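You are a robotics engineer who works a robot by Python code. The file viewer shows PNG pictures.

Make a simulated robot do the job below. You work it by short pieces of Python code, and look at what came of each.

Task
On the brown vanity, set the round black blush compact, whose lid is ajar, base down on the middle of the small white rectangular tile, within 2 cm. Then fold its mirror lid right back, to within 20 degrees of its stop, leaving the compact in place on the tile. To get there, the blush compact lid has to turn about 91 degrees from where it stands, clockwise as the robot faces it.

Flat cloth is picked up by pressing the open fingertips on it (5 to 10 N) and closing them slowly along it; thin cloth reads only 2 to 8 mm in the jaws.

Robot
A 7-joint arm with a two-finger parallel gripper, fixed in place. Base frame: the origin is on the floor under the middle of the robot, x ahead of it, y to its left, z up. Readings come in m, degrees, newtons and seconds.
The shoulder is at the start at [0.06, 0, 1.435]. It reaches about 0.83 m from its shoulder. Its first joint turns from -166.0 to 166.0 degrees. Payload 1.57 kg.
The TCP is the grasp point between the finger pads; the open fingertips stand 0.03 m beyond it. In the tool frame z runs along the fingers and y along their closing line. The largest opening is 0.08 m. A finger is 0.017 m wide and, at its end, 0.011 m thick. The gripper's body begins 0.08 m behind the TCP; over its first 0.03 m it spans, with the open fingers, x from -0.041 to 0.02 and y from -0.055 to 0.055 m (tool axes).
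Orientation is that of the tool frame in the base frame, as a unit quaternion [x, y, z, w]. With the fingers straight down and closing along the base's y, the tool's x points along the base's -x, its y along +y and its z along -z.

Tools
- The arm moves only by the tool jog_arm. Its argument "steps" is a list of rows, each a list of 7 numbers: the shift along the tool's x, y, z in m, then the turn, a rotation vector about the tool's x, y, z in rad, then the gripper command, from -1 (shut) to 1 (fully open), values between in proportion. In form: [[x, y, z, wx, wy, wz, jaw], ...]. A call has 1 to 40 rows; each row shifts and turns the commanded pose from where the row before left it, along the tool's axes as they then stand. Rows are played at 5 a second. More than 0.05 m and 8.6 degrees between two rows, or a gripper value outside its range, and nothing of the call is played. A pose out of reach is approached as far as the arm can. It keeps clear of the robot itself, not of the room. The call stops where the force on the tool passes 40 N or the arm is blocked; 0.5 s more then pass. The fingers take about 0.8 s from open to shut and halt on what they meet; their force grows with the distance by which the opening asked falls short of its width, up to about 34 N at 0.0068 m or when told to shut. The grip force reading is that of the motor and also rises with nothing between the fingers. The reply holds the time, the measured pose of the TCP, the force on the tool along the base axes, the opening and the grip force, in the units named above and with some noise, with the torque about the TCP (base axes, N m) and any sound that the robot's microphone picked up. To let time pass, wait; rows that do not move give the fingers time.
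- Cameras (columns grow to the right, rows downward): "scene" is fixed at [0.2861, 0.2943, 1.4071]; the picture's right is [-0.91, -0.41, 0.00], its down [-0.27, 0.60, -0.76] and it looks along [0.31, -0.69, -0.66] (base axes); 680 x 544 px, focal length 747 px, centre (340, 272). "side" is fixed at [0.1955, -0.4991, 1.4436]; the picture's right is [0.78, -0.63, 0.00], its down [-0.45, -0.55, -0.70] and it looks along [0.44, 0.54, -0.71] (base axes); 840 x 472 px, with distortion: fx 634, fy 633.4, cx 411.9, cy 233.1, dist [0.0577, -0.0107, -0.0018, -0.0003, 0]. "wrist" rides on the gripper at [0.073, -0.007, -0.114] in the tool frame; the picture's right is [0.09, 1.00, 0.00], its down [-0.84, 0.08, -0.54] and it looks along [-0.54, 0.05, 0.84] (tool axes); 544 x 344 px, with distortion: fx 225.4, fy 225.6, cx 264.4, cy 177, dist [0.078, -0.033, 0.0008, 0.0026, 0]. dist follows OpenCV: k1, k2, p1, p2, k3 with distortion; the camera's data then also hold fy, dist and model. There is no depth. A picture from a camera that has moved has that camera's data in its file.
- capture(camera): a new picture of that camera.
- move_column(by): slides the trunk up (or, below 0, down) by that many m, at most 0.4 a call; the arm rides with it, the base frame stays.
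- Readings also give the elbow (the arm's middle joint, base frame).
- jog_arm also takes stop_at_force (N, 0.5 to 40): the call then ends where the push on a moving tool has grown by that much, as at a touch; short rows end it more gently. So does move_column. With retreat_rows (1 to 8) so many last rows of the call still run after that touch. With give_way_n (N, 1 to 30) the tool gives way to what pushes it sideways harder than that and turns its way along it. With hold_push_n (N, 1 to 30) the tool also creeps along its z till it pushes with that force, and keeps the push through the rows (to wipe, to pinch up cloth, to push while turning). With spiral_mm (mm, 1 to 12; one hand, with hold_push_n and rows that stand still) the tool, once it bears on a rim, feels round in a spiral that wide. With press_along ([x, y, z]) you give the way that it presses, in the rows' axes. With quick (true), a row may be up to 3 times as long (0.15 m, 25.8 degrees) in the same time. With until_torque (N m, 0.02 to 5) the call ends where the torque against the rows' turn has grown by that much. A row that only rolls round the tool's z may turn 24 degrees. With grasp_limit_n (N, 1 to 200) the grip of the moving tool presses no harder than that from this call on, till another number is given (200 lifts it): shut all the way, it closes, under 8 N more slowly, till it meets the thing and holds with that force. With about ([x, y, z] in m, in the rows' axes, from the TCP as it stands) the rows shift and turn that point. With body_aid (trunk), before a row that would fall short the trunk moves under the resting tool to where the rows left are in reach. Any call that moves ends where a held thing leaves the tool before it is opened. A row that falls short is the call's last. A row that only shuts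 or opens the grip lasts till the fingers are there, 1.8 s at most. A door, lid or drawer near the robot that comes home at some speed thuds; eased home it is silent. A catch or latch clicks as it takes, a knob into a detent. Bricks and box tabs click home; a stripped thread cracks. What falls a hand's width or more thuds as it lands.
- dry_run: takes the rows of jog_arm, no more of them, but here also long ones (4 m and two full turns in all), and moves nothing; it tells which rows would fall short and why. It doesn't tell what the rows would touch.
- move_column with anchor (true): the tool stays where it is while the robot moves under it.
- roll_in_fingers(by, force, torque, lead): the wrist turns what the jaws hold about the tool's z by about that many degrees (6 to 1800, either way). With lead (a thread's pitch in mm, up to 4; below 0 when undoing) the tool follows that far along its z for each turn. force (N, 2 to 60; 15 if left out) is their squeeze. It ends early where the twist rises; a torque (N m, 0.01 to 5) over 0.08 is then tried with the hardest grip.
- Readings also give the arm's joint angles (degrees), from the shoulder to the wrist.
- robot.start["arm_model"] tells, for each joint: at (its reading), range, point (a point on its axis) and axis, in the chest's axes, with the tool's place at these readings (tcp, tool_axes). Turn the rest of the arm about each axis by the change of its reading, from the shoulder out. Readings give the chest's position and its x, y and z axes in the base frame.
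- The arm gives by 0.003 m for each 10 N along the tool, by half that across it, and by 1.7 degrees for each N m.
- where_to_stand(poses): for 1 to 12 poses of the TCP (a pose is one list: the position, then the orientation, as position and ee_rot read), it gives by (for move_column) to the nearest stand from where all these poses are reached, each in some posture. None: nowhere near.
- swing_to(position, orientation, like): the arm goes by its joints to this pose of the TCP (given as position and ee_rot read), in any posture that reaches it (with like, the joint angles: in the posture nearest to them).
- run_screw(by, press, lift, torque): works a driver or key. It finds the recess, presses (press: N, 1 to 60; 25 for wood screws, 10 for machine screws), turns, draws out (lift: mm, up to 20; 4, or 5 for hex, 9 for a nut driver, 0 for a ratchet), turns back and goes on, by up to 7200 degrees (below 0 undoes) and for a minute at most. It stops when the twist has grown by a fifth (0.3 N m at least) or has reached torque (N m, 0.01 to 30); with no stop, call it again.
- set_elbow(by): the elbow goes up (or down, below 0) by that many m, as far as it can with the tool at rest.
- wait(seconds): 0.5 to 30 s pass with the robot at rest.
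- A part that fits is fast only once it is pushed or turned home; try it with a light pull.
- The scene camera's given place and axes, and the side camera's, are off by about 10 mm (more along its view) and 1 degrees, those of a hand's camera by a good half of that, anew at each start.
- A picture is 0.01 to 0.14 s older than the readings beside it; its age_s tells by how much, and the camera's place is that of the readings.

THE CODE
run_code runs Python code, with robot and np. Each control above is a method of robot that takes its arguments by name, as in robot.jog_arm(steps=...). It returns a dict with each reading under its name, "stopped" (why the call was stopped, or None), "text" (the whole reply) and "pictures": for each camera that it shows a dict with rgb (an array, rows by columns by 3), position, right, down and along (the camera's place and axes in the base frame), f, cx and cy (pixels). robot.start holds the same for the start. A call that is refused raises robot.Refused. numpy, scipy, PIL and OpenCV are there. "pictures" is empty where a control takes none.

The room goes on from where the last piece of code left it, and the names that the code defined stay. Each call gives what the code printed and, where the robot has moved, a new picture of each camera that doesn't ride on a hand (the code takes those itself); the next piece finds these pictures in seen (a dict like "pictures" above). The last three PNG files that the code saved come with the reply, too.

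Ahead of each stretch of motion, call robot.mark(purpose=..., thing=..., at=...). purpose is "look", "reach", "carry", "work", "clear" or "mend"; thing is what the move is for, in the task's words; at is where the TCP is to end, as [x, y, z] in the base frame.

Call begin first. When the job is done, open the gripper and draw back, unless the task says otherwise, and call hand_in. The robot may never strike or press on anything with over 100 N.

Request:
begin()

```text
The code runs in /workdir/runs/start0.
time_s: 0.0
position: [0.422, -0.0742, 1.0183]
ee_rot: [0.001, 1.0, 0.0, 0.001]
wrist_force: [-0.6, -0.2, 0.2]
wrist_torque: [-0.01, -0.02, 0.01]
opening: 0.08
grip_force: 0.1
joint angles: [9.1, 10.7, 2.8, 104.2, -0.6, -114.8, -12.0]
elbow: [0.1436, -0.0153, 1.1437]
trunk travel left (down, up): [-0.81, 0.18]
chest position: [-0.0008, 0.0002, 1.4354]
chest axes: [[1.0, 0.0, 0.0], [0.0, 1.0, 0.0], [0.0, 0.0, 1.0]]
at 0 s; pictures: scene, side
```

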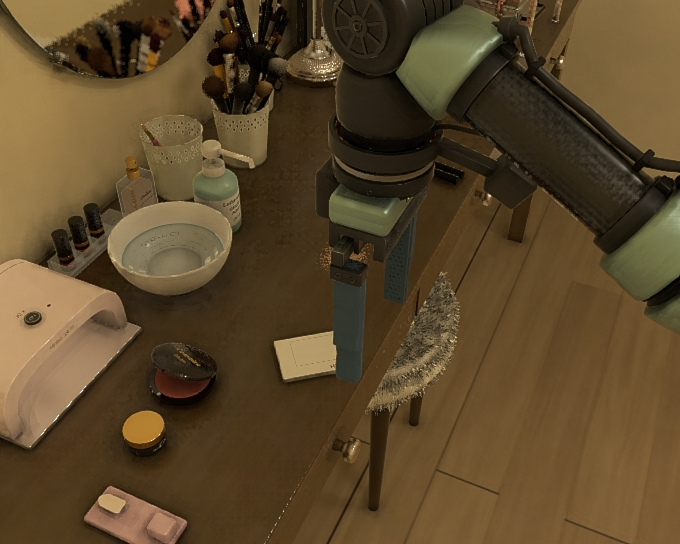

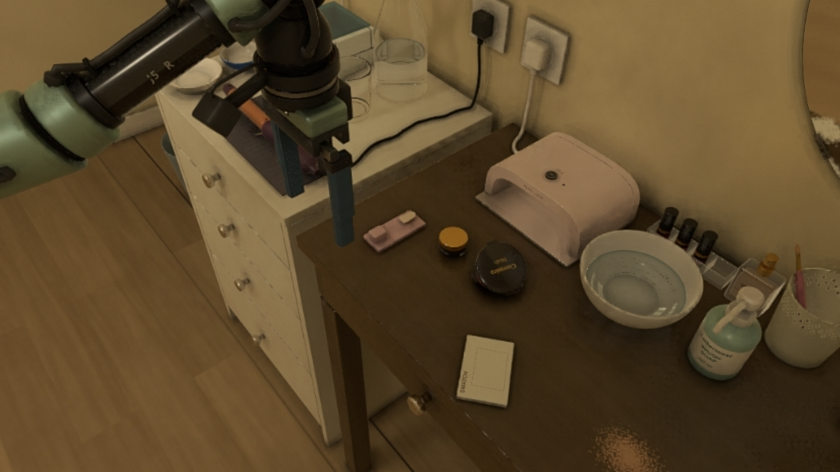

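```python
from PIL import Image
import cv2, json
print(robot.start.keys())
for k,v in robot.start.items():
    if k!='pictures': print(k, v)
P0={}
for c in ['scene','side','wrist']:
    r=robot.capture(camera=c)
    p=r['pictures'][c]; P0[c]=p
    print(c,{k:v for k,v in p.items() if k!='rgb'})
def crop(p,box,s,name,gain=1.0):
    im=Image.fromarray(np.clip(p['rgb'].astype(float)*gain,0,255).astype(np.uint8)).crop(box)
    im=im.resize((im.width*s,im.height*s),Image.BICUBIC); im.save(name)
crop(P0['scene'],(110,310,370,470),5,'a.png',1.6)
crop(P0['side'],(420,210,580,420),5,'b.png',1.6)
crop(P0['wrist'],(0,0,544,344),2,'c.png',1.4)
```

```text
dict_keys(['stopped', 'text', 'time_s', 'position', 'ee_rot', 'wrist_force', 'wrist_torque', 'opening', 'grip_force', 'joint angles', 'elbow', 'trunk travel left (down, up)', 'chest position', 'chest axes', 'pictures', 'arm_model'])
stopped None
text time_s: 0.0
position: [0.422, -0.0742, 1.0183]
ee_rot: [0.001, 1.0, 0.0, 0.001]
wrist_force: [-0.6, -0.2, 0.2]
wrist_torque: [-0.01, -0.02, 0.01]
opening: 0.08
grip_force: 0.1
joint angles: [9.1, 10.7, 2.8, 104.2, -0.6, -114.8, -12.0]
elbow: [0.1436, -0.0153, 1.1437]
trunk travel left (down, up): [-0.81, 0.18]
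chest position: [-0.0008, 0.0002, 1.4354]
chest axes: [[1.0, 0.0, 0.0], [0.0, 1.0, 0.0], [0.0, 0.0, 1.0]]
time_s 0.0
position [0.422, -0.0742, 1.0183]
ee_rot [0.001, 1.0, 0.0, 0.001]
wrist_force [-0.6, -0.2, 0.2]
wrist_torque [-0.01, -0.02, 0.01]
opening 0.08
grip_force 0.1
joint angles [9.1, 10.7, 2.8, 104.2, -0.6, -114.8, -12.0]
elbow [0.1436, -0.0153, 1.1437]
trunk travel left (down, up) [-0.81, 0.18]
chest position [-0.0008, 0.0002, 1.4354]
chest axes [[1.0, 0.0, 0.0], [0.0, 1.0, 0.0], [0.0, 0.0, 1.0]]
arm_model {'at': [9.07, 10.66, 2.78, 104.16, -0.56, -114.8, -12.03], 'range': [[-164.0, 164.0], [-66.0, 124.0], [-147.0, 147.0], [2.0, 147.0], [-164.0, 164.0], [-115.0, 115.0], [-172.0, 172.0]], 'point': [[0.06, 0.0, 0.09], [0.06, 0.0, 0.0], [0.0764, -0.0026, -0.0884], [0.1439, -0.0149, -0.2892], [0.2416, -0.0354, -0.2764], [0.4227, -0.074, -0.1908], [0.4227, -0.074, -0.2608]], 'axis': [[0.0, 0.0, -1.0], [-0.1576, -0.9875, 0.0], [0.1826, -0.0291, -0.9827], [-0.2044, -0.9788, -0.009], [0.8878, -0.1892, 0.4195], [-0.2085, -0.978, 0.0], [0.0001, 0.0, -1.0]], 'slides': [False, False, False, False, False, False, False], 'tcp': [0.4227, -0.074, -0.4158], 'tool_axes': [[-1.0, 0.0001, -0.0001], [0.0001, 1.0, 0.0], [0.0001, 0.0, -1.0]]}
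scene {'position': array([0.2861, 0.2943, 1.4071]), 'right': array([-0.9108, -0.4128,  0.    ]), 'down': array([-0.2706,  0.5971, -0.7551]), 'along': array([ 0.3117, -0.6878, -0.6556]), 'f': 747.3, 'cx': 340.0, 'cy': 272.0, 'age_s': 0.12}
side {'position': array([ 0.1955, -0.4991,  1.4436]), 'right': array([ 0.7754, -0.6315,  0.    ]), 'down': array([-0.4499, -0.5524, -0.7017]), 'along': array([ 0.4431,  0.5441, -0.7124]), 'f': 634.0, 'cx': 411.9, 'cy': 233.1, 'fy': 633.4, 'dist': array([ 0.0577, -0.0107, -0.0018, -0.0003,  0.    ]), 'model': 'radial', 'age_s': 0.119}
wrist {'position': array([ 0.3503, -0.0806,  1.1334]), 'right': array([-9.270e-02,  9.957e-01, -9.000e-04]), 'down': array([0.836 , 0.0783, 0.5432]), 'along': array([ 0.5409,  0.0497, -0.8396]), 'f': 225.4, 'cx': 264.4, 'cy': 177.0, 'fy': 225.6, 'dist': array([ 0.078 , -0.033 ,  0.0008,  0.0026,  0.    ]), 'model': 'radial', 'age_s': 0.033}
at 0 s; pictures: a.png, b.png, c.png
```

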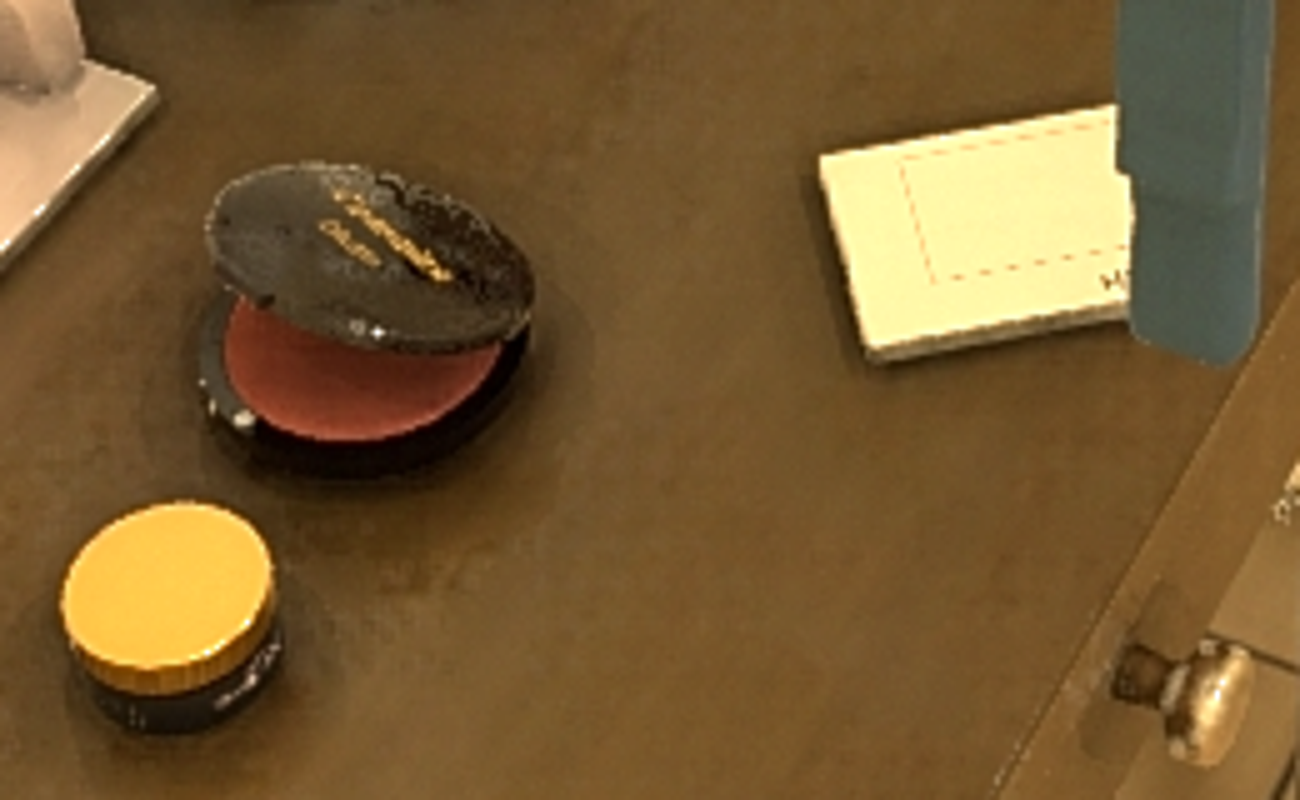

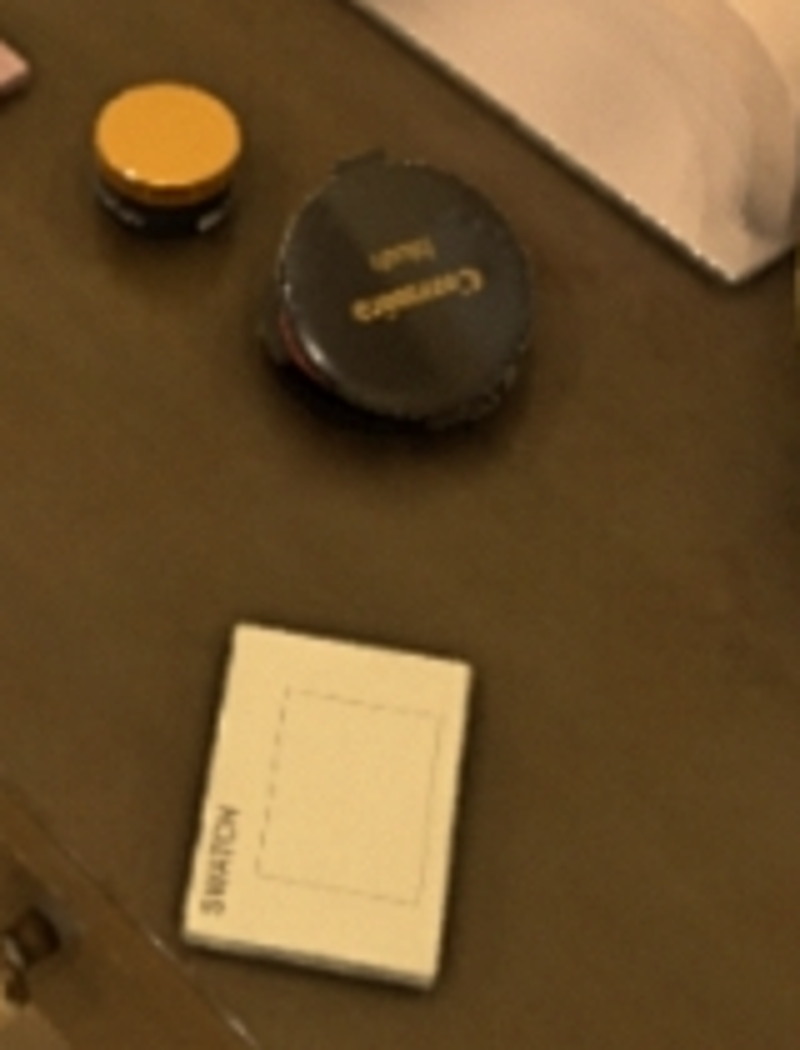

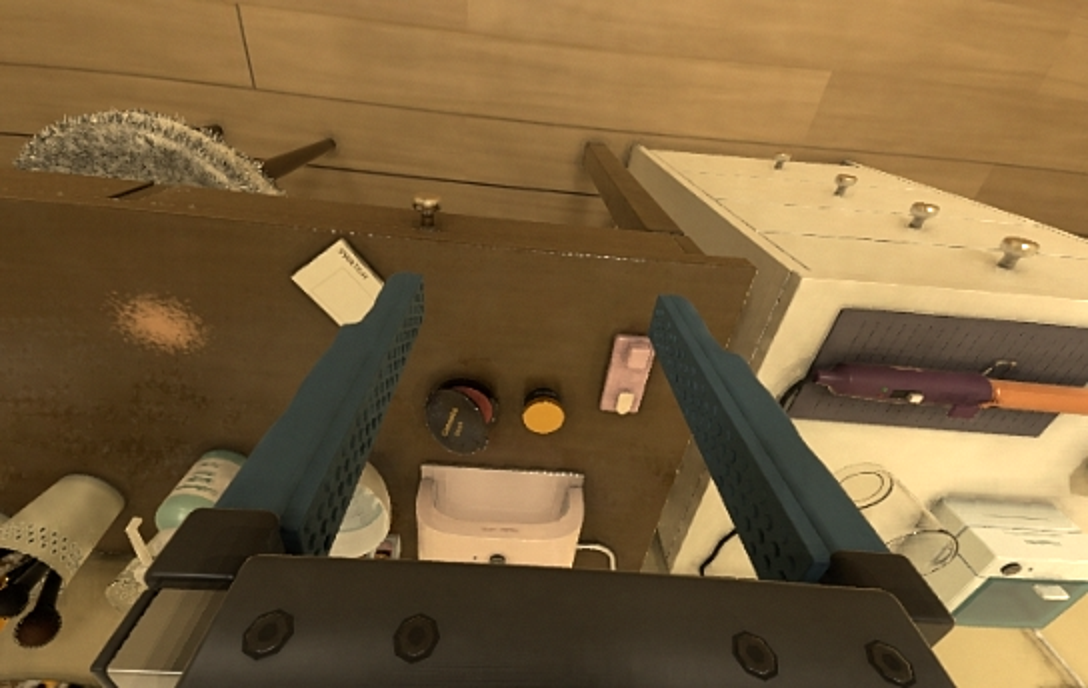

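```python
from scipy.spatial.transform import Rotation as Rot
from scipy.optimize import least_squares
def KD(p):
    K=np.array([[p['f'],0,p['cx']],[0,p.get('fy',p['f']),p['cy']],[0,0,1.]])
    return K,np.array(p.get('dist',np.zeros(5)),float)
def Rc(p):
    R=np.array([p['right'],p['down'],p['along']],float)
    u,s,vt=np.linalg.svd(R); return u@vt
def ray(p,uv):
    K,D=KD(p)
    n=cv2.undistortPoints(np.array([[uv]],float),K,D)[0,0]
    d=Rc(p).T@np.array([n[0],n[1],1]); return np.array(p['position'],float),d/np.linalg.norm(d)
def proj(p,X):
    K,D=KD(p); X=np.atleast_2d(np.array(X,float))
    Xc=(X-p['position'])@Rc(p).T
    return cv2.projectPoints(Xc,np.zeros(3),np.zeros(3),K,D)[0][:,0]
def tri(obs):
    A=np.zeros((3,3));b=np.zeros(3)
    rs=[ray(p,uv) for p,uv in obs]
    for o,d in rs:
        M=np.eye(3)-np.outer(d,d);A+=M;b+=M@o
    X=np.linalg.solve(A,b)
    return X,[round(float(np.linalg.norm(np.cross(X-o,d))),4) for o,d in rs]
def onz(p,uv,z):
    o,d=ray(p,uv); return o+d*(z-o[2])/d[2]
S,D_,W=P0['scene'],P0['side'],P0['wrist']
np.set_printoptions(precision=4,suppress=True)
print('jar',tri([(S,(143.6,427)),(D_,(453.6,237)),(W,(271.5,208.5))]))
print('tile a',tri([(S,(274,341.4)),(D_,(514.4,342.4))]))
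print('tile b',tri([(S,(283.6,379.6)),(D_,(467.2,335))]))
print('tile c',tri([(W,(145.5,138)),(D_,(507,405.6))]))
print('tile d',tri([(W,(171,119.5)),(D_,(456.8,396.4))]))
# average multiple frames
def avg(c,n=8):
    ps=[robot.capture(camera=c)['pictures'][c] for i in range(n)]
    p=dict(ps[-1]); p['rgb']=np.mean([q['rgb'].astype(float) for q in ps],0); return p
PA={c:avg(c) for c in ['scene','side','wrist']}
def crop(p,box,s,name,gain=1.0,gam=1.0):
    a=255*(np.clip(p['rgb'].astype(float)*gain,0,255)/255)**gam
    im=Image.fromarray(a.astype(np.uint8)).crop(box)
    im=im.resize((im.width*s,im.height*s),Image.BICUBIC); im.save(name); return im
crop(PA['scene'],(135,330,235,420),10,'a.png',1.6,0.65)
crop(PA['side'],(460,228,540,308),12,'b.png',1.6,0.65)
crop(PA['wrist'],(200,175,290,245),12,'c.png',1.4,0.65)
```

```text
jar (array([ 0.6476, -0.0432,  0.7939]), [0.0108, 0.0057, 0.0062])
tile a (array([ 0.5968, -0.2201,  0.7765]), [0.0073, 0.0073])
tile b (array([ 0.5594, -0.1739,  0.7758]), [0.0081, 0.0081])
tile c (array([ 0.5272, -0.2723,  0.7613]), [0.0014, 0.0014])
tile d (array([ 0.49  , -0.225 ,  0.7594]), [0.0015, 0.0015])
at 0 s; pictures: a.png, b.png, c.png
```

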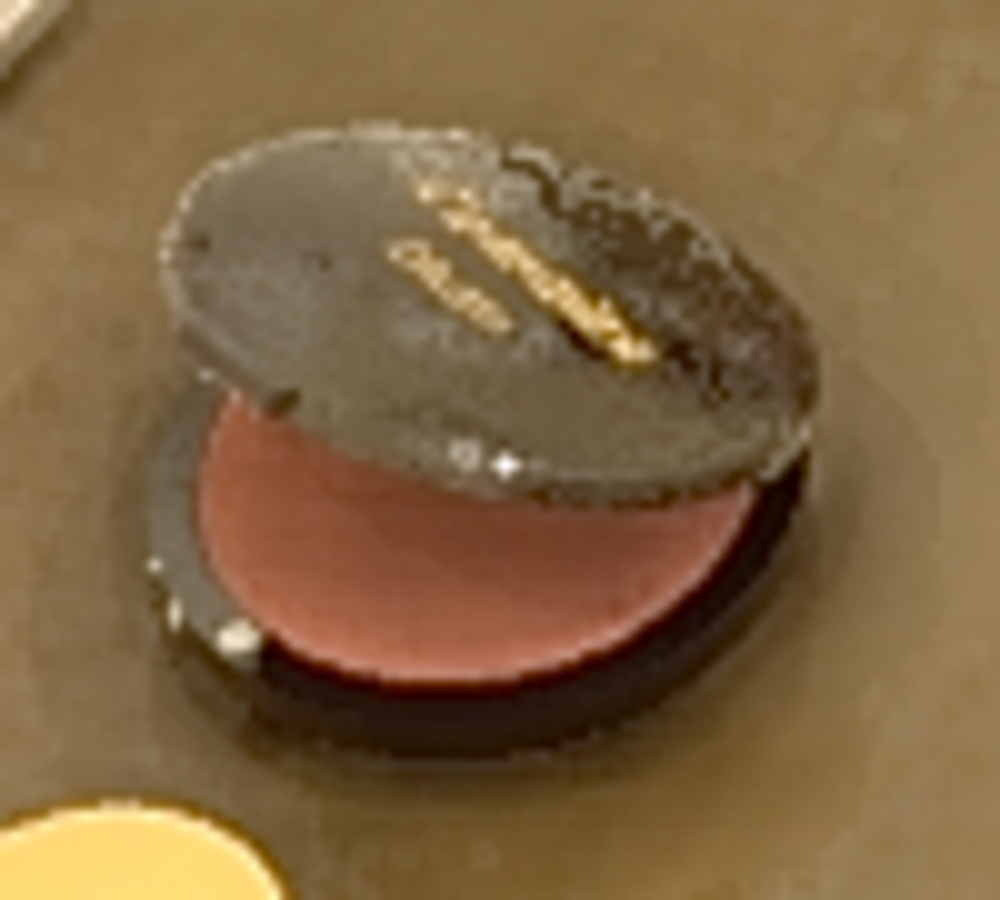

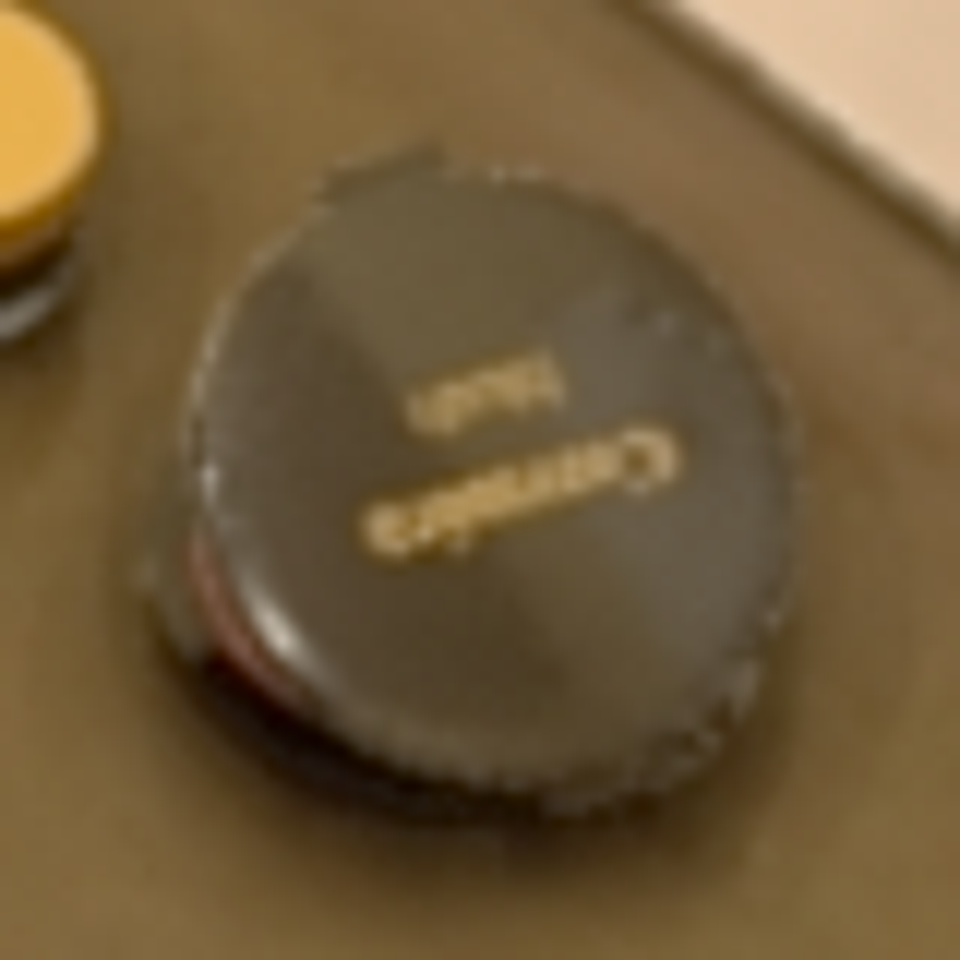

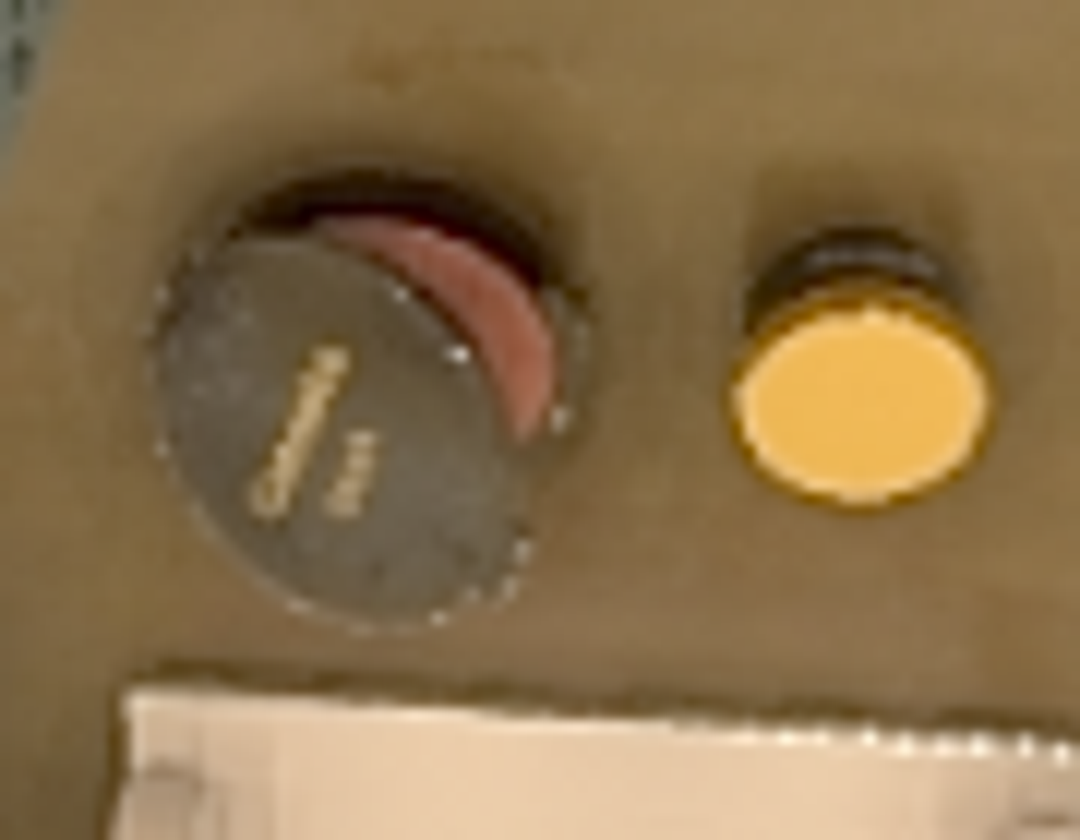

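```python
crop(PA['scene'],(0,180,480,544),3,'a.png',1.4,0.8)
crop(PA['side'],(260,110,760,472),3,'b.png',1.4,0.8)
crop(PA['wrist'],(40,80,400,310),4,'c.png',1.2,0.8)
```

```text
at 0 s; pictures: a.png, b.png, c.png
```

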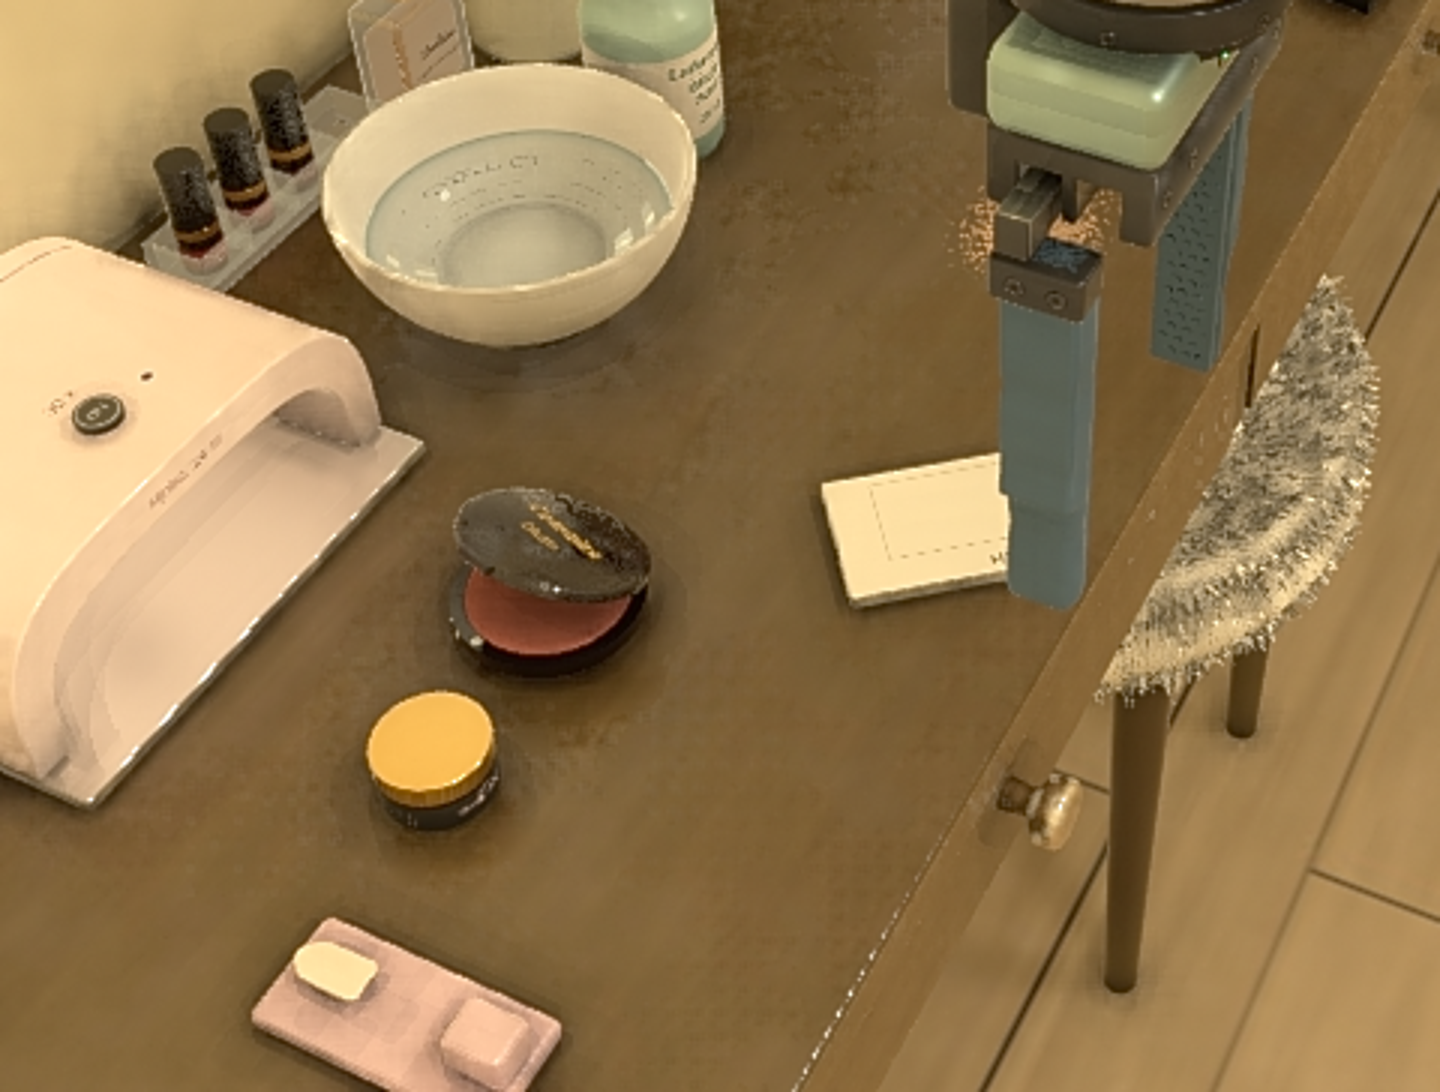

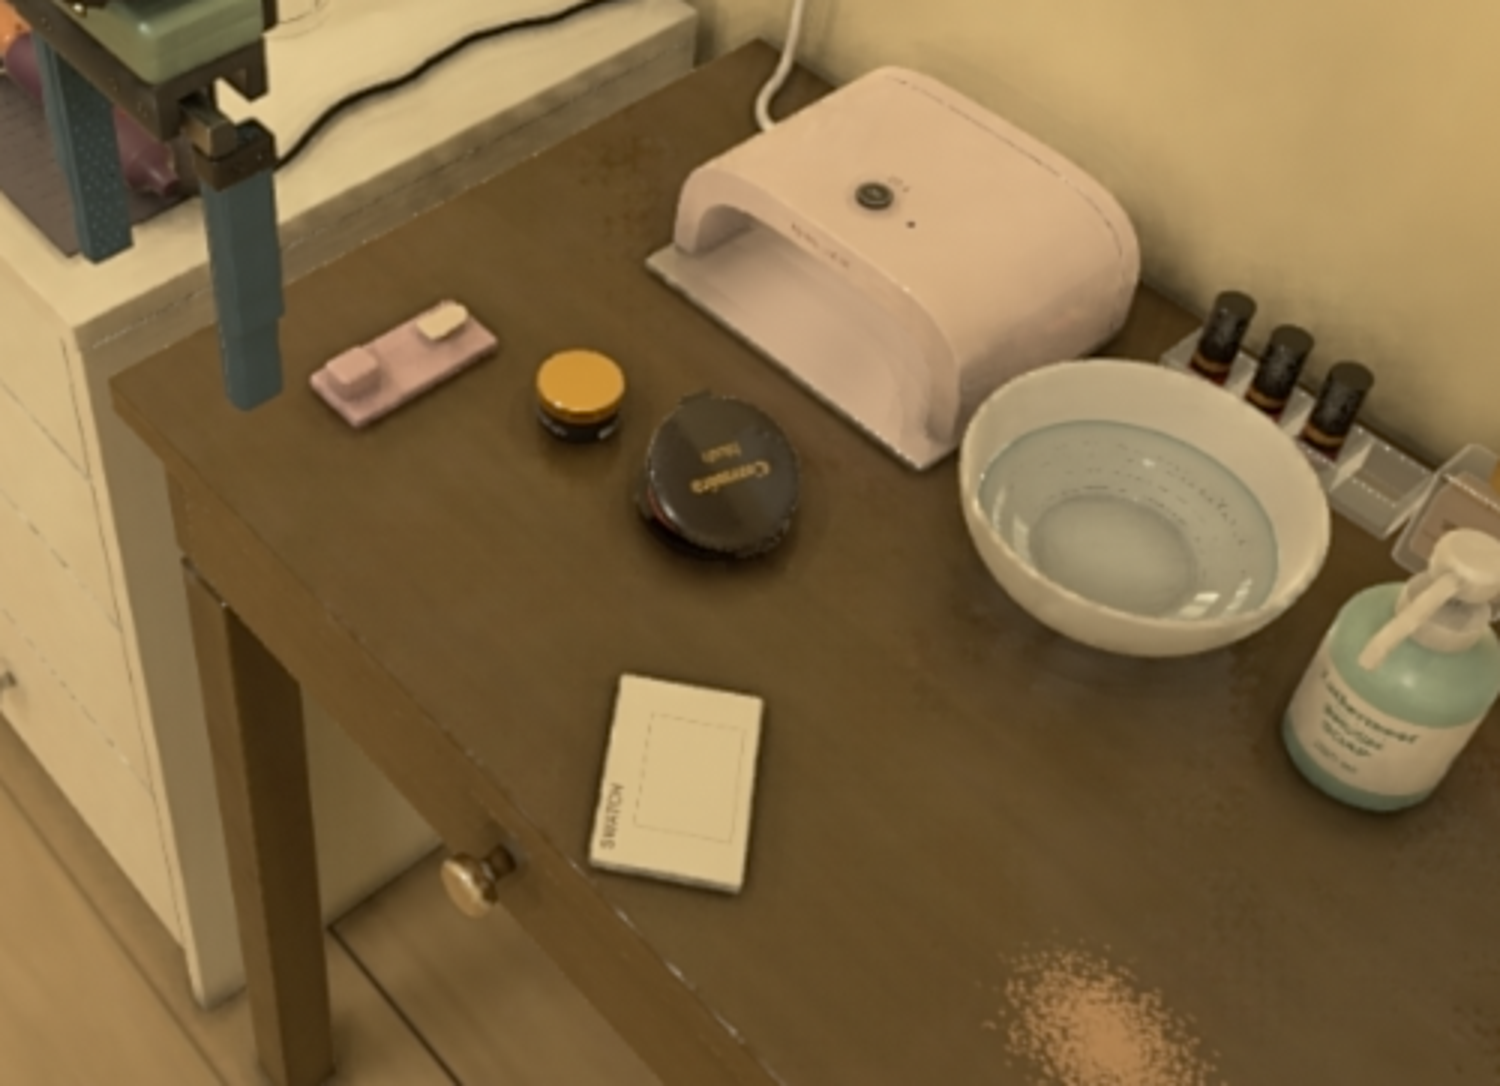

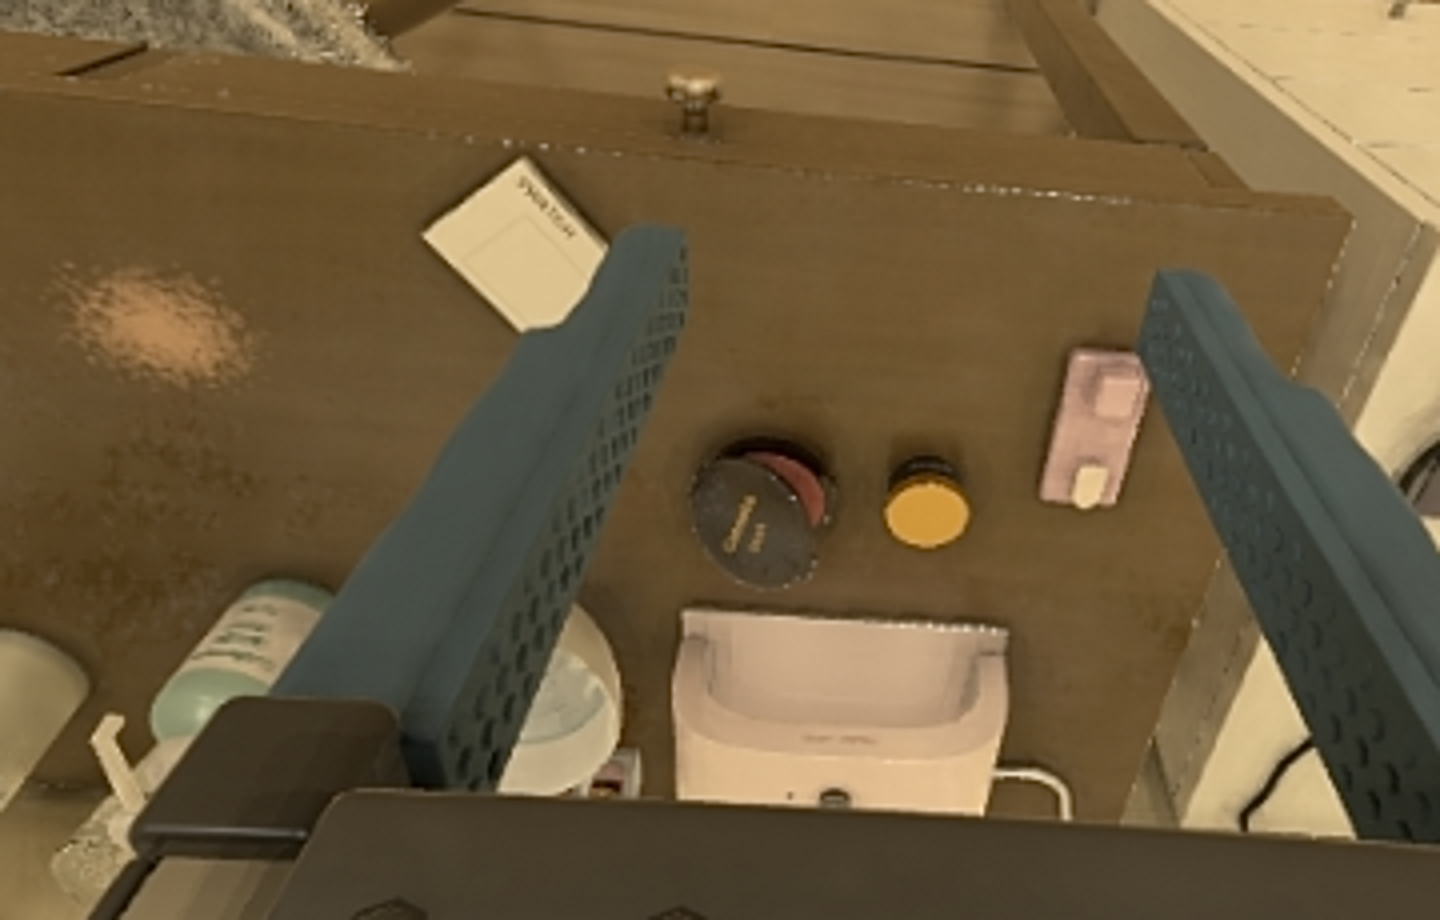

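```python
def cv_(x0,y0,s,d): return {k:(x0+v[0]/s,y0+v[1]/s) for k,v in d.items()}
oS=cv_(0,180,3,dict(jar=(431,741),lm=(426,446),lp=(91,803),led=(147,376),btn=(98,411),ta=(823,485),tb=(851,598),da=(870,487),db=(888,559),p1=(178,159),p2=(226,120),p3=(273,80),nail=(335,968),blk=(485,1030),knob=(1062,812),C=(534,508),a=(595,555),
   fRi_f=(1152,355),fRi_b=(1208,371)))
oD=cv_(260,110,3,dict(jar=(581,378),lm=(920,467),lp=(646,262),led=(910,224),btn=(874,193),ta=(763,698),tb=(623,675),tc=(740,885),td=(591,860),da=(742,729),db=(652,714),p1=(1236,303),p2=(1293,336),p3=(1352,375),nail=(442,318),blk=(351,364),knob=(462,886),C=(761,472),a=(697,488),
   fLi_b=(96,264),fLi_f=(133,245)))
oW=cv_(40,80,4,dict(jar=(927,514),lm=(683,611),lp=(1008,632),led=(790,796),tc=(423,236),td=(524,158),nail=(1090,486),blk=(1118,396),knob=(694,80),C=(729,545),a=(750,500),
   fRi_b=(686,230),fLi_b=(1158,271)))
T0=np.array([0.4222,-0.0741,1.0186])
known=dict(fRi_f=T0+[0.0085,-0.04,-0.03],fRi_b=T0+[-0.0085,-0.04,-0.03],fLi_f=T0+[0.0085,0.04,-0.03],fLi_b=T0+[-0.0085,0.04,-0.03])
for nm,p,o in [('S',S,oS),('D',D_,oD),('W',W,oW)]:
    for k in o:
        if k in known: print(nm,k,o[k],proj(p,known[k]))
def adj(p,x):
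    q=dict(p); R=Rot.from_rotvec(x[3:6]).as_matrix()@Rc(p)   # correction in camera axes
    q['position']=np.array(p['position'])+Rc(p).T@x[:3]; q['right'],q['down'],q['along']=R; return q
names=sorted((set(oS)|set(oD)|set(oW))-set(known))
X0=np.array([tri([(p,o[k]) for p,o in [(S,oS),(D_,oD),(W,oW)] if k in o])[0] for k in names])
def res(x):
    r=[];X=dict(zip(names,x[18:].reshape(-1,3)));X.update(known)
    for i,(p,o,sc) in enumerate([(S,oS,1),(D_,oD,1),(W,oW,.6)]):
        q=adj(p,x[6*i:6*i+6]); ks=list(o)
        e=proj(q,[X[k] for k in ks])-np.array([o[k] for k in ks])
        w=np.array([1/1.5 if (k in known or k=='knob') else 1/0.6 for k in ks])[:,None]
        r+=list((e*w).ravel())
        r+=list(x[6*i:6*i+3]/(np.array([.007,.007,.012])*sc))+list(x[6*i+3:6*i+6]/(0.012*sc))
    zt=[X[k][2] for k in ['ta','tb','tc','td','da','db']]
    r+=list((zt-np.mean(zt))/0.0005); r.append((X['lm'][2]-X['lp'][2])/0.0005)
    r+= [(X['p1'][2]-X['p2'][2])/0.001,(X['p3'][2]-X['p2'][2])/0.001]
    return np.array(r)
sol=least_squares(res,np.r_[np.zeros(18),X0.ravel()],loss='soft_l1')
print(sol.cost); print(sol.x[:18].reshape(3,6))
for k,v in zip(names,sol.x[18:].reshape(-1,3)): print(k,v)
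cal={c:sol.x[6*i:6*i+6] for i,c in enumerate(['scene','side','wrist'])}
print(np.round(res(sol.x),1))
```

```text
S fRi_f (384.0, 298.3333333333333) [[385.9074 313.1076]]
S fRi_b (402.6666666666667, 303.6666666666667) [[405.7628 319.2516]]
D fLi_b (292.0, 198.0) [[294.5257 199.3682]]
D fLi_f (304.3333333333333, 191.66666666666669) [[308.1526 192.6341]]
W fRi_b (211.5, 137.5) [[206.9638 135.4142]]
W fLi_b (329.5, 147.75) [[322.6586 145.386 ]]
13.246929954692403
[[ 0.0007  0.0075 -0.0035  0.0089 -0.0019  0.0136]
 [ 0.0004 -0.0016  0.002   0.0036 -0.0046  0.0019]
 [-0.004  -0.0016  0.0019  0.0002 -0.0017 -0.0015]]
C [ 0.6763 -0.1405  0.7855]
a [ 0.6437 -0.13    0.787 ]
blk [0.5744 0.04   0.7775]
btn [ 0.8094 -0.0762  0.838 ]
da [ 0.5816 -0.224   0.7604]
db [ 0.5579 -0.1942  0.7602]
jar [ 0.6527 -0.0407  0.7796]
knob [ 0.4732 -0.1712  0.6795]
led [ 0.8094 -0.1002  0.8342]
lm [ 0.7545 -0.1714  0.7578]
lp [0.7545 0.0183 0.7578]
nail [0.6317 0.0402 0.7729]
p1 [ 0.9056 -0.2225  0.8139]
p2 [ 0.9059 -0.2527  0.814 ]
p3 [ 0.9055 -0.2839  0.814 ]
ta [ 0.5995 -0.218   0.7601]
tb [ 0.5618 -0.1715  0.7602]
tc [ 0.5293 -0.2745  0.7602]
td [ 0.4907 -0.2287  0.76  ]
[-0.2 -0.3 -0.7 -1.6  0.   0.1  0.2  0.1  0.1  0.1 -0.5 -0.6  0.2  0.1
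 -0.2  0.4  0.3  0.4  0.1  0.1 -0.4 -0.4  0.2  0.2 -0.1 -0.2  0.3  0.3
  0.2  0.1  1.3  1.   0.   0.  -0.7 -0.5 -0.1  0.1  0.1  1.1 -0.3  0.7
 -0.2  1.1 -0.5  1.4 -0.6  0.7  0.2 -0.6  0.2 -0.1  0.1 -0.1 -0.7  0.4
  0.1 -0.2  0.3 -0.1 -0.5 -0.5  0.2  0.4  0.5 -0.3  0.1 -0.1 -0.3  0.6
  0.1 -0.2 -0.2  0.7  0.  -0.   0.3 -0.2  1.7 -1.5  0.1 -0.2 -0.8  0.2
  0.1 -0.1  0.1 -0.2  0.2  0.3 -0.4  0.2  0.3  0.8  0.3 -0.7 -0.4 -0.8
  0.2  0.1  0.2 -0.4 -1.4  0.3  0.3  0.5 -0.2  0.9  0.2 -0.1  0.1  0.2
  0.  -0.3  0.2 -0.2 -0.5 -0.4 -1.  -0.4  0.3  0.  -0.2 -0.2 -0.1 -0.
  0.1 -0.3  0.3  0.1 -0.  -0.  -0. ]
at 0 s; pictures: none, as the robot has not moved
```

```python
from PIL import ImageDraw
Sc,Dc,Wc=[adj(PA[c],cal[c]) for c in ['scene','side','wrist']]
def pts(x0,y0,s,l): return np.array(l)/s+[x0,y0]
ph=np.linspace(0,2*np.pi,361)
def circ(c,u,v,r): return np.array(c)+r*(np.outer(np.cos(ph),u)+np.outer(np.sin(ph),v))
def dist_poly(P,q):
    a=P[:-1];b=P[1:];d=b-a
    out=[]
    for p in q:
        t=np.clip(((p-a)*d).sum(1)/(d*d).sum(1),0,1); e=p-(a+t[:,None]*d); n=np.linalg.norm(e,axis=1); i=n.argmin()
        out.append(n[i]*np.sign(d[i,0]*e[i,1]-d[i,1]*e[i,0]))
    return np.array(out)
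panS=pts(135,330,10,[(235,395),(200,480),(210,560),(260,630),(350,672),(450,685),(560,672),(660,620),(730,545),(755,490)])
panW=pts(200,175,12,[(320,222),(400,215),(480,245),(540,310),(553,380),(525,440)])
panD=pts(460,228,12,[(193,560),(205,620),(250,675),(300,708)])
lidS=pts(135,330,10,[(160,260),(185,190),(250,143),(350,127),(450,135),(550,160),(650,200),(740,260),(800,330),(820,390)])
lidSlow=pts(135,330,10,[(240,390),(330,440),(430,480),(550,505),(650,505),(750,485)])
lidD=pts(460,228,12,[(195,400),(240,280),(320,205),(450,170),(560,180),(680,250),(770,360),(800,480),(780,600),(560,785),(430,775),(320,710),(220,600)])
lidW=pts(200,175,12,[(155,370),(175,290),(470,605),(390,630),(300,605),(210,530),(165,450)])
lidWlow=pts(200,175,12,[(320,232),(400,268),(480,350)])
botS=pts(135,330,10,[(250,715),(350,752),(450,760),(560,742),(660,695),(750,605),(797,520)])
topS=pts(135,330,10,[(195,385),(150,480),(150,560)])
botW=pts(200,175,12,[(270,195),(370,172),(470,195),(545,260)])
ex,ey,ez=np.eye(3)
def model(x):
    cx,cy,zb,zt,R,rp,psi,th,lx,ly,lz,t=x
    f=np.array([np.cos(psi),np.sin(psi),0]); h=np.array([f[1],-f[0],0])
    u=f*np.cos(th)+ez*np.sin(th); n=-f*np.sin(th)+ez*np.cos(th)
    L=np.array([lx,ly,lz])
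    return dict(pan=circ([cx,cy,zt],ex,ey,rp),top=circ([cx,cy,zt],ex,ey,R),bot=circ([cx,cy,zb],ex,ey,R),lid=circ(L,h,u,R),low=circ(L-n*t,h,u,R))
def r2(x):
    m=model(x); r=[]
    for p,k,q in [(Sc,'pan',panS),(Wc,'pan',panW),(Dc,'pan',panD),(Sc,'lid',lidS),(Sc,'low',lidSlow),(Dc,'lid',lidD),(Wc,'lid',lidW),(Wc,'low',lidWlow),(Sc,'bot',botS),(Sc,'top',topS),(Wc,'bot',botW)]:
        r+=list(dist_poly(proj(p,m[k]),q))
    return np.array(r)
s2=least_squares(r2,[0.66,-0.125,0.755,0.767,0.036,0.029,1.25,0.5,0.66,-0.13,0.786,0.005],x_scale=[.001]*6+[.05,.05]+[.001]*4,loss='soft_l1')
print(s2.x,np.degrees(s2.x[6:8]),np.std(s2.fun))
def overlay(p,box,s,name,curves,gain=1.5,gam=0.7):
    im=crop(p,box,s,name,gain,gam); d=ImageDraw.Draw(im)
    for c,col in zip(curves,['cyan','lime','yellow','red','magenta','white','orange','blue']*3):
        q=(proj(p,c)-box[:2])*s
        if len(q)==1: d.ellipse([q[0,0]-3,q[0,1]-3,q[0,0]+3,q[0,1]+3],outline=col)
        else: d.line([tuple(a) for a in q],fill=col,width=1)
    im.save(name)
m=list(model(s2.x).values())
overlay(Sc,(135,330,235,420),10,'a.png',m);overlay(Dc,(460,228,540,308),12,'b.png',m);overlay(Wc,(200,175,290,245),12,'c.png',m)
```

```text
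[ 0.6634 -0.1243  0.7585  0.763   0.0365  0.0308  1.1896  0.4837  0.6616
 -0.1295  0.7848  0.0001] [68.1614 27.7117] 0.3426613627555452
at 0 s; pictures: a.png, b.png, c.png
```

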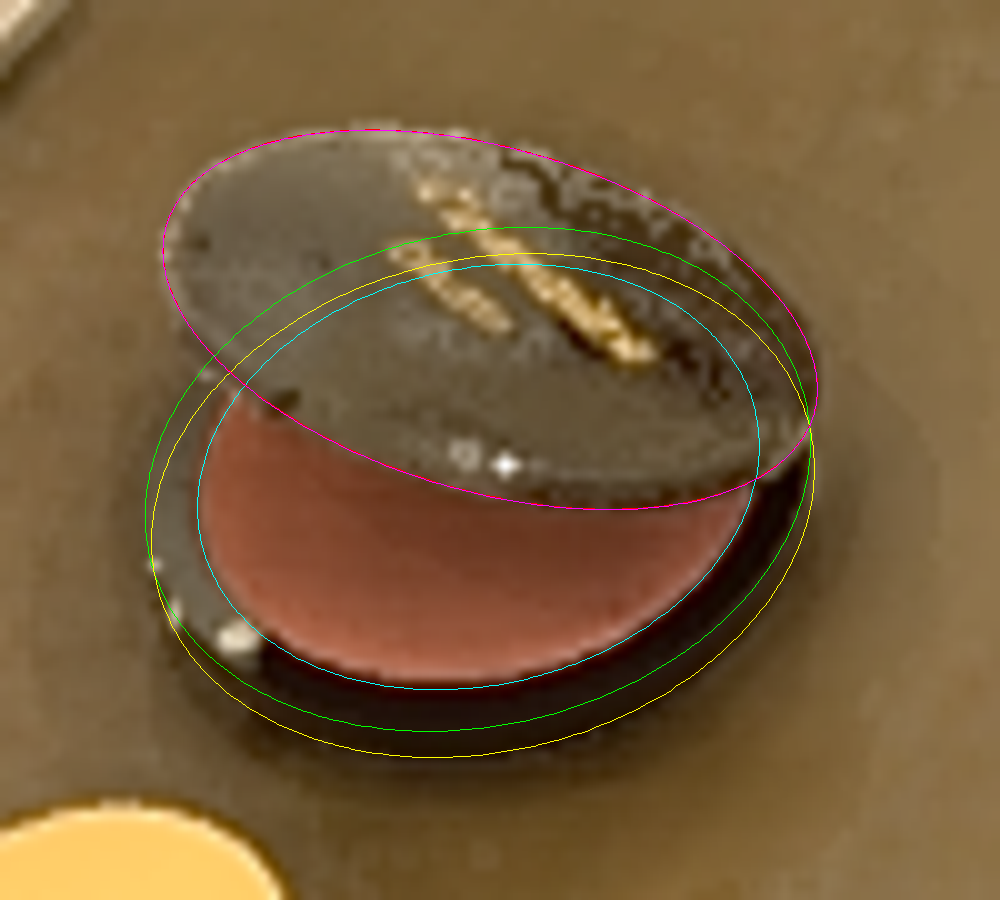

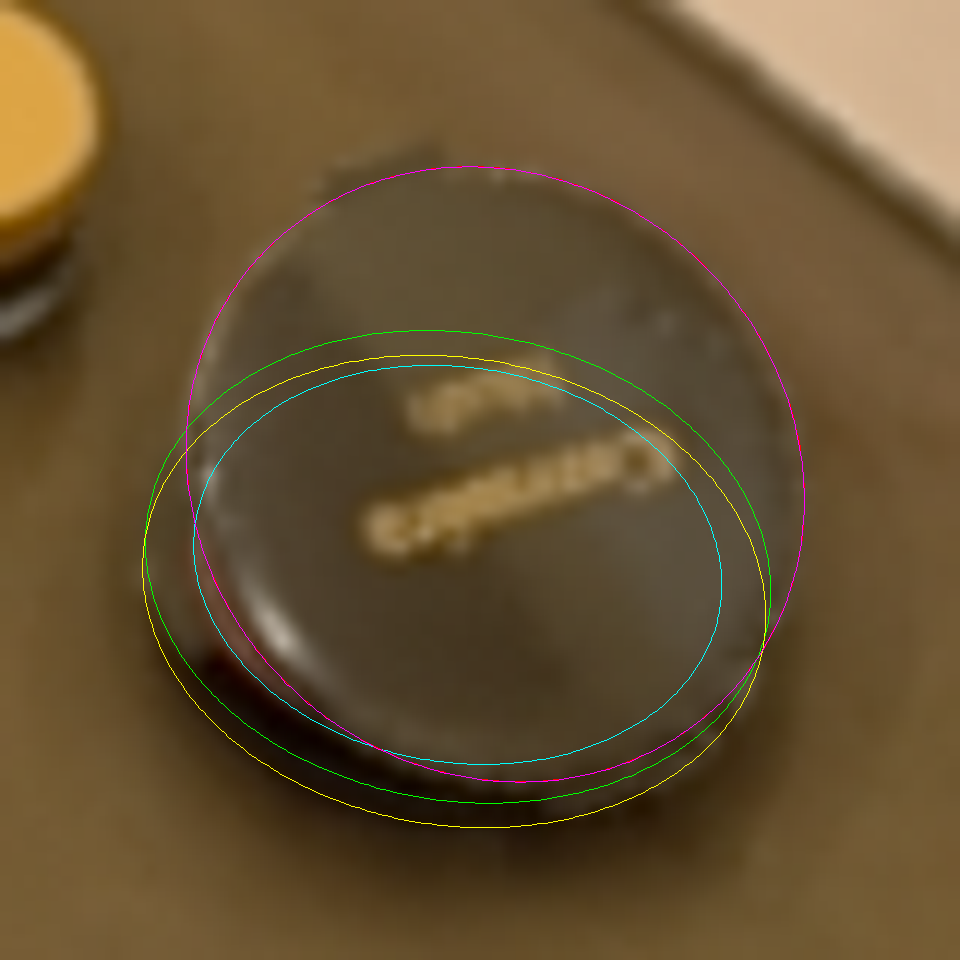

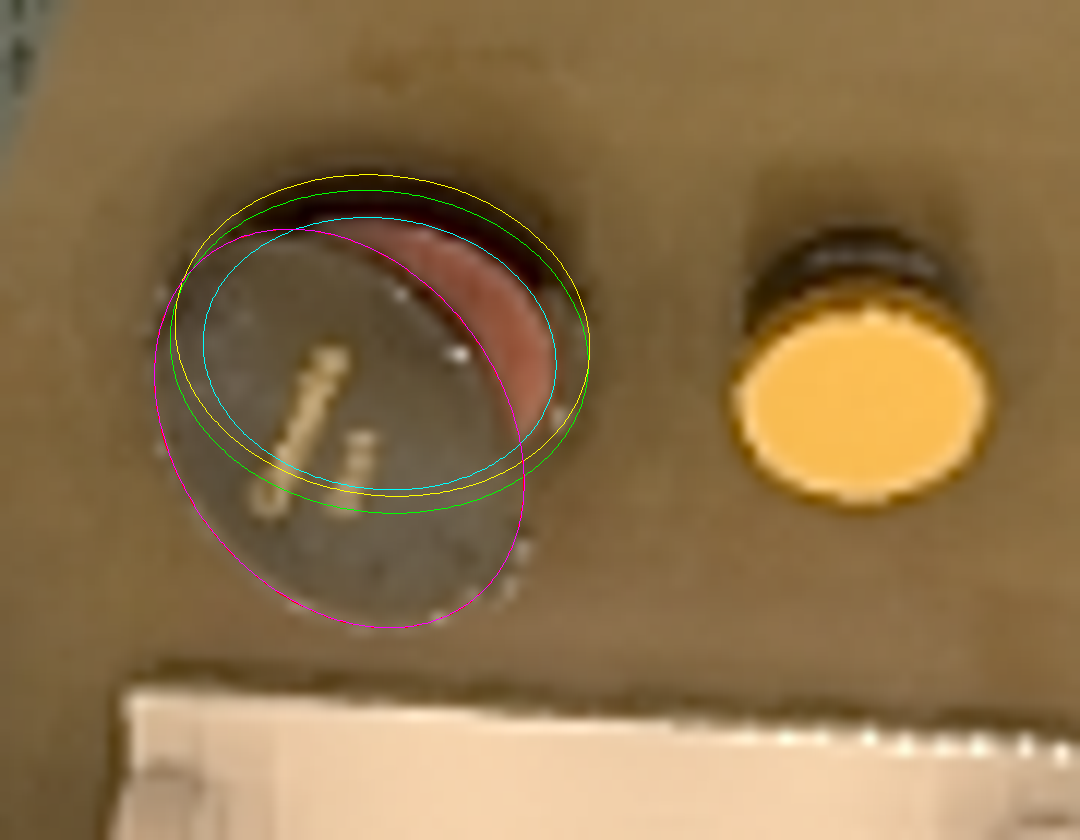

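```python
def ori(psi,a=0,b=0):
    # psi: yaw of 'front' (deg); a>0: body leans to hinge side ; b>0: body leans toward robot
    R0=Rot.from_matrix(np.array([[-1,0,0],[0,1,0],[0,0,-1.]]))
    return Rot.from_euler('z',psi,degrees=True)*R0*Rot.from_euler('x',b,degrees=True)*Rot.from_euler('y',-a,degrees=True)
x=s2.x; L=x[8:11]; psi,th=x[6:8]
f=np.array([np.cos(psi),np.sin(psi),0]); n=-f*np.sin(th)+ez*np.cos(th)
def onplane(p,uv,P,n):
    o,d=ray(p,uv); return o+d*((P-o)@n)/(d@n)
for nm,q in [('tabL',(322,187)),('tabR',(440,146)),('hL',(545,810)),('hR',(745,712))]:
    X=onplane(Dc,pts(460,228,12,q),L,n); print(nm,X,X-L,np.degrees(np.arctan2(*(X-L)[[1,0]])))
Cc=np.array([0.663,-0.1245,0.760])
for ps,a,b in [(70,0,0),(70,0,4),(70,0,6),(70,25,0),(70,25,2),(70,25,3),(70,25,4),(65,25,0),(65,25,2),(62,25,0),(60,25,0),(60,20,0),(65,20,2),(65,15,3),(55,20,0)]:
    R=ori(ps,a,b); z=R.apply(ez); tcp=Cc-z*0.03; w=tcp-z*0.225
    r=robot.where_to_stand(poses=[list(tcp)+list(R.as_quat())])
    print(ps,a,b,round(np.hypot(w[0]-0.06,w[1]),4),w[2].round(3),r['text'] if isinstance(r,dict) else r)
```

```text
tabL [ 0.6647 -0.0953  0.8021] [0.0031 0.0342 0.0173] 84.79884654779394
tabR [ 0.6794 -0.0996  0.8028] [0.0178 0.0299 0.018 ] 59.16506245013443
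hL [ 0.6424 -0.1592  0.7665] [-0.0193 -0.0297 -0.0183] -122.93849743906573
hR [ 0.6687 -0.1647  0.769 ] [ 0.0071 -0.0352 -0.0158] -78.63468203216226
70 0 0 0.6157 1.015 by: None
70 0 4 0.5981 1.014 by: None
70 0 6 0.5894 1.014 by: None
70 25 0 0.6095 0.991 by: None
70 25 2 0.6014 0.991 by: None
70 25 3 0.5974 0.991 by: None
70 25 4 0.5934 0.991 by: None
65 25 0 0.6001 0.991 by: None
65 25 2 0.592 0.991 by: None
62 25 0 0.5945 0.991 by: None
60 25 0 0.5907 0.991 by: None
60 20 0 0.5941 1.0 by: None
65 20 2 0.5933 0.999 by: None
65 15 3 0.5911 1.006 by: None
55 20 0 0.5867 1.0 by: None
at 0 s; pictures: scene, side
```

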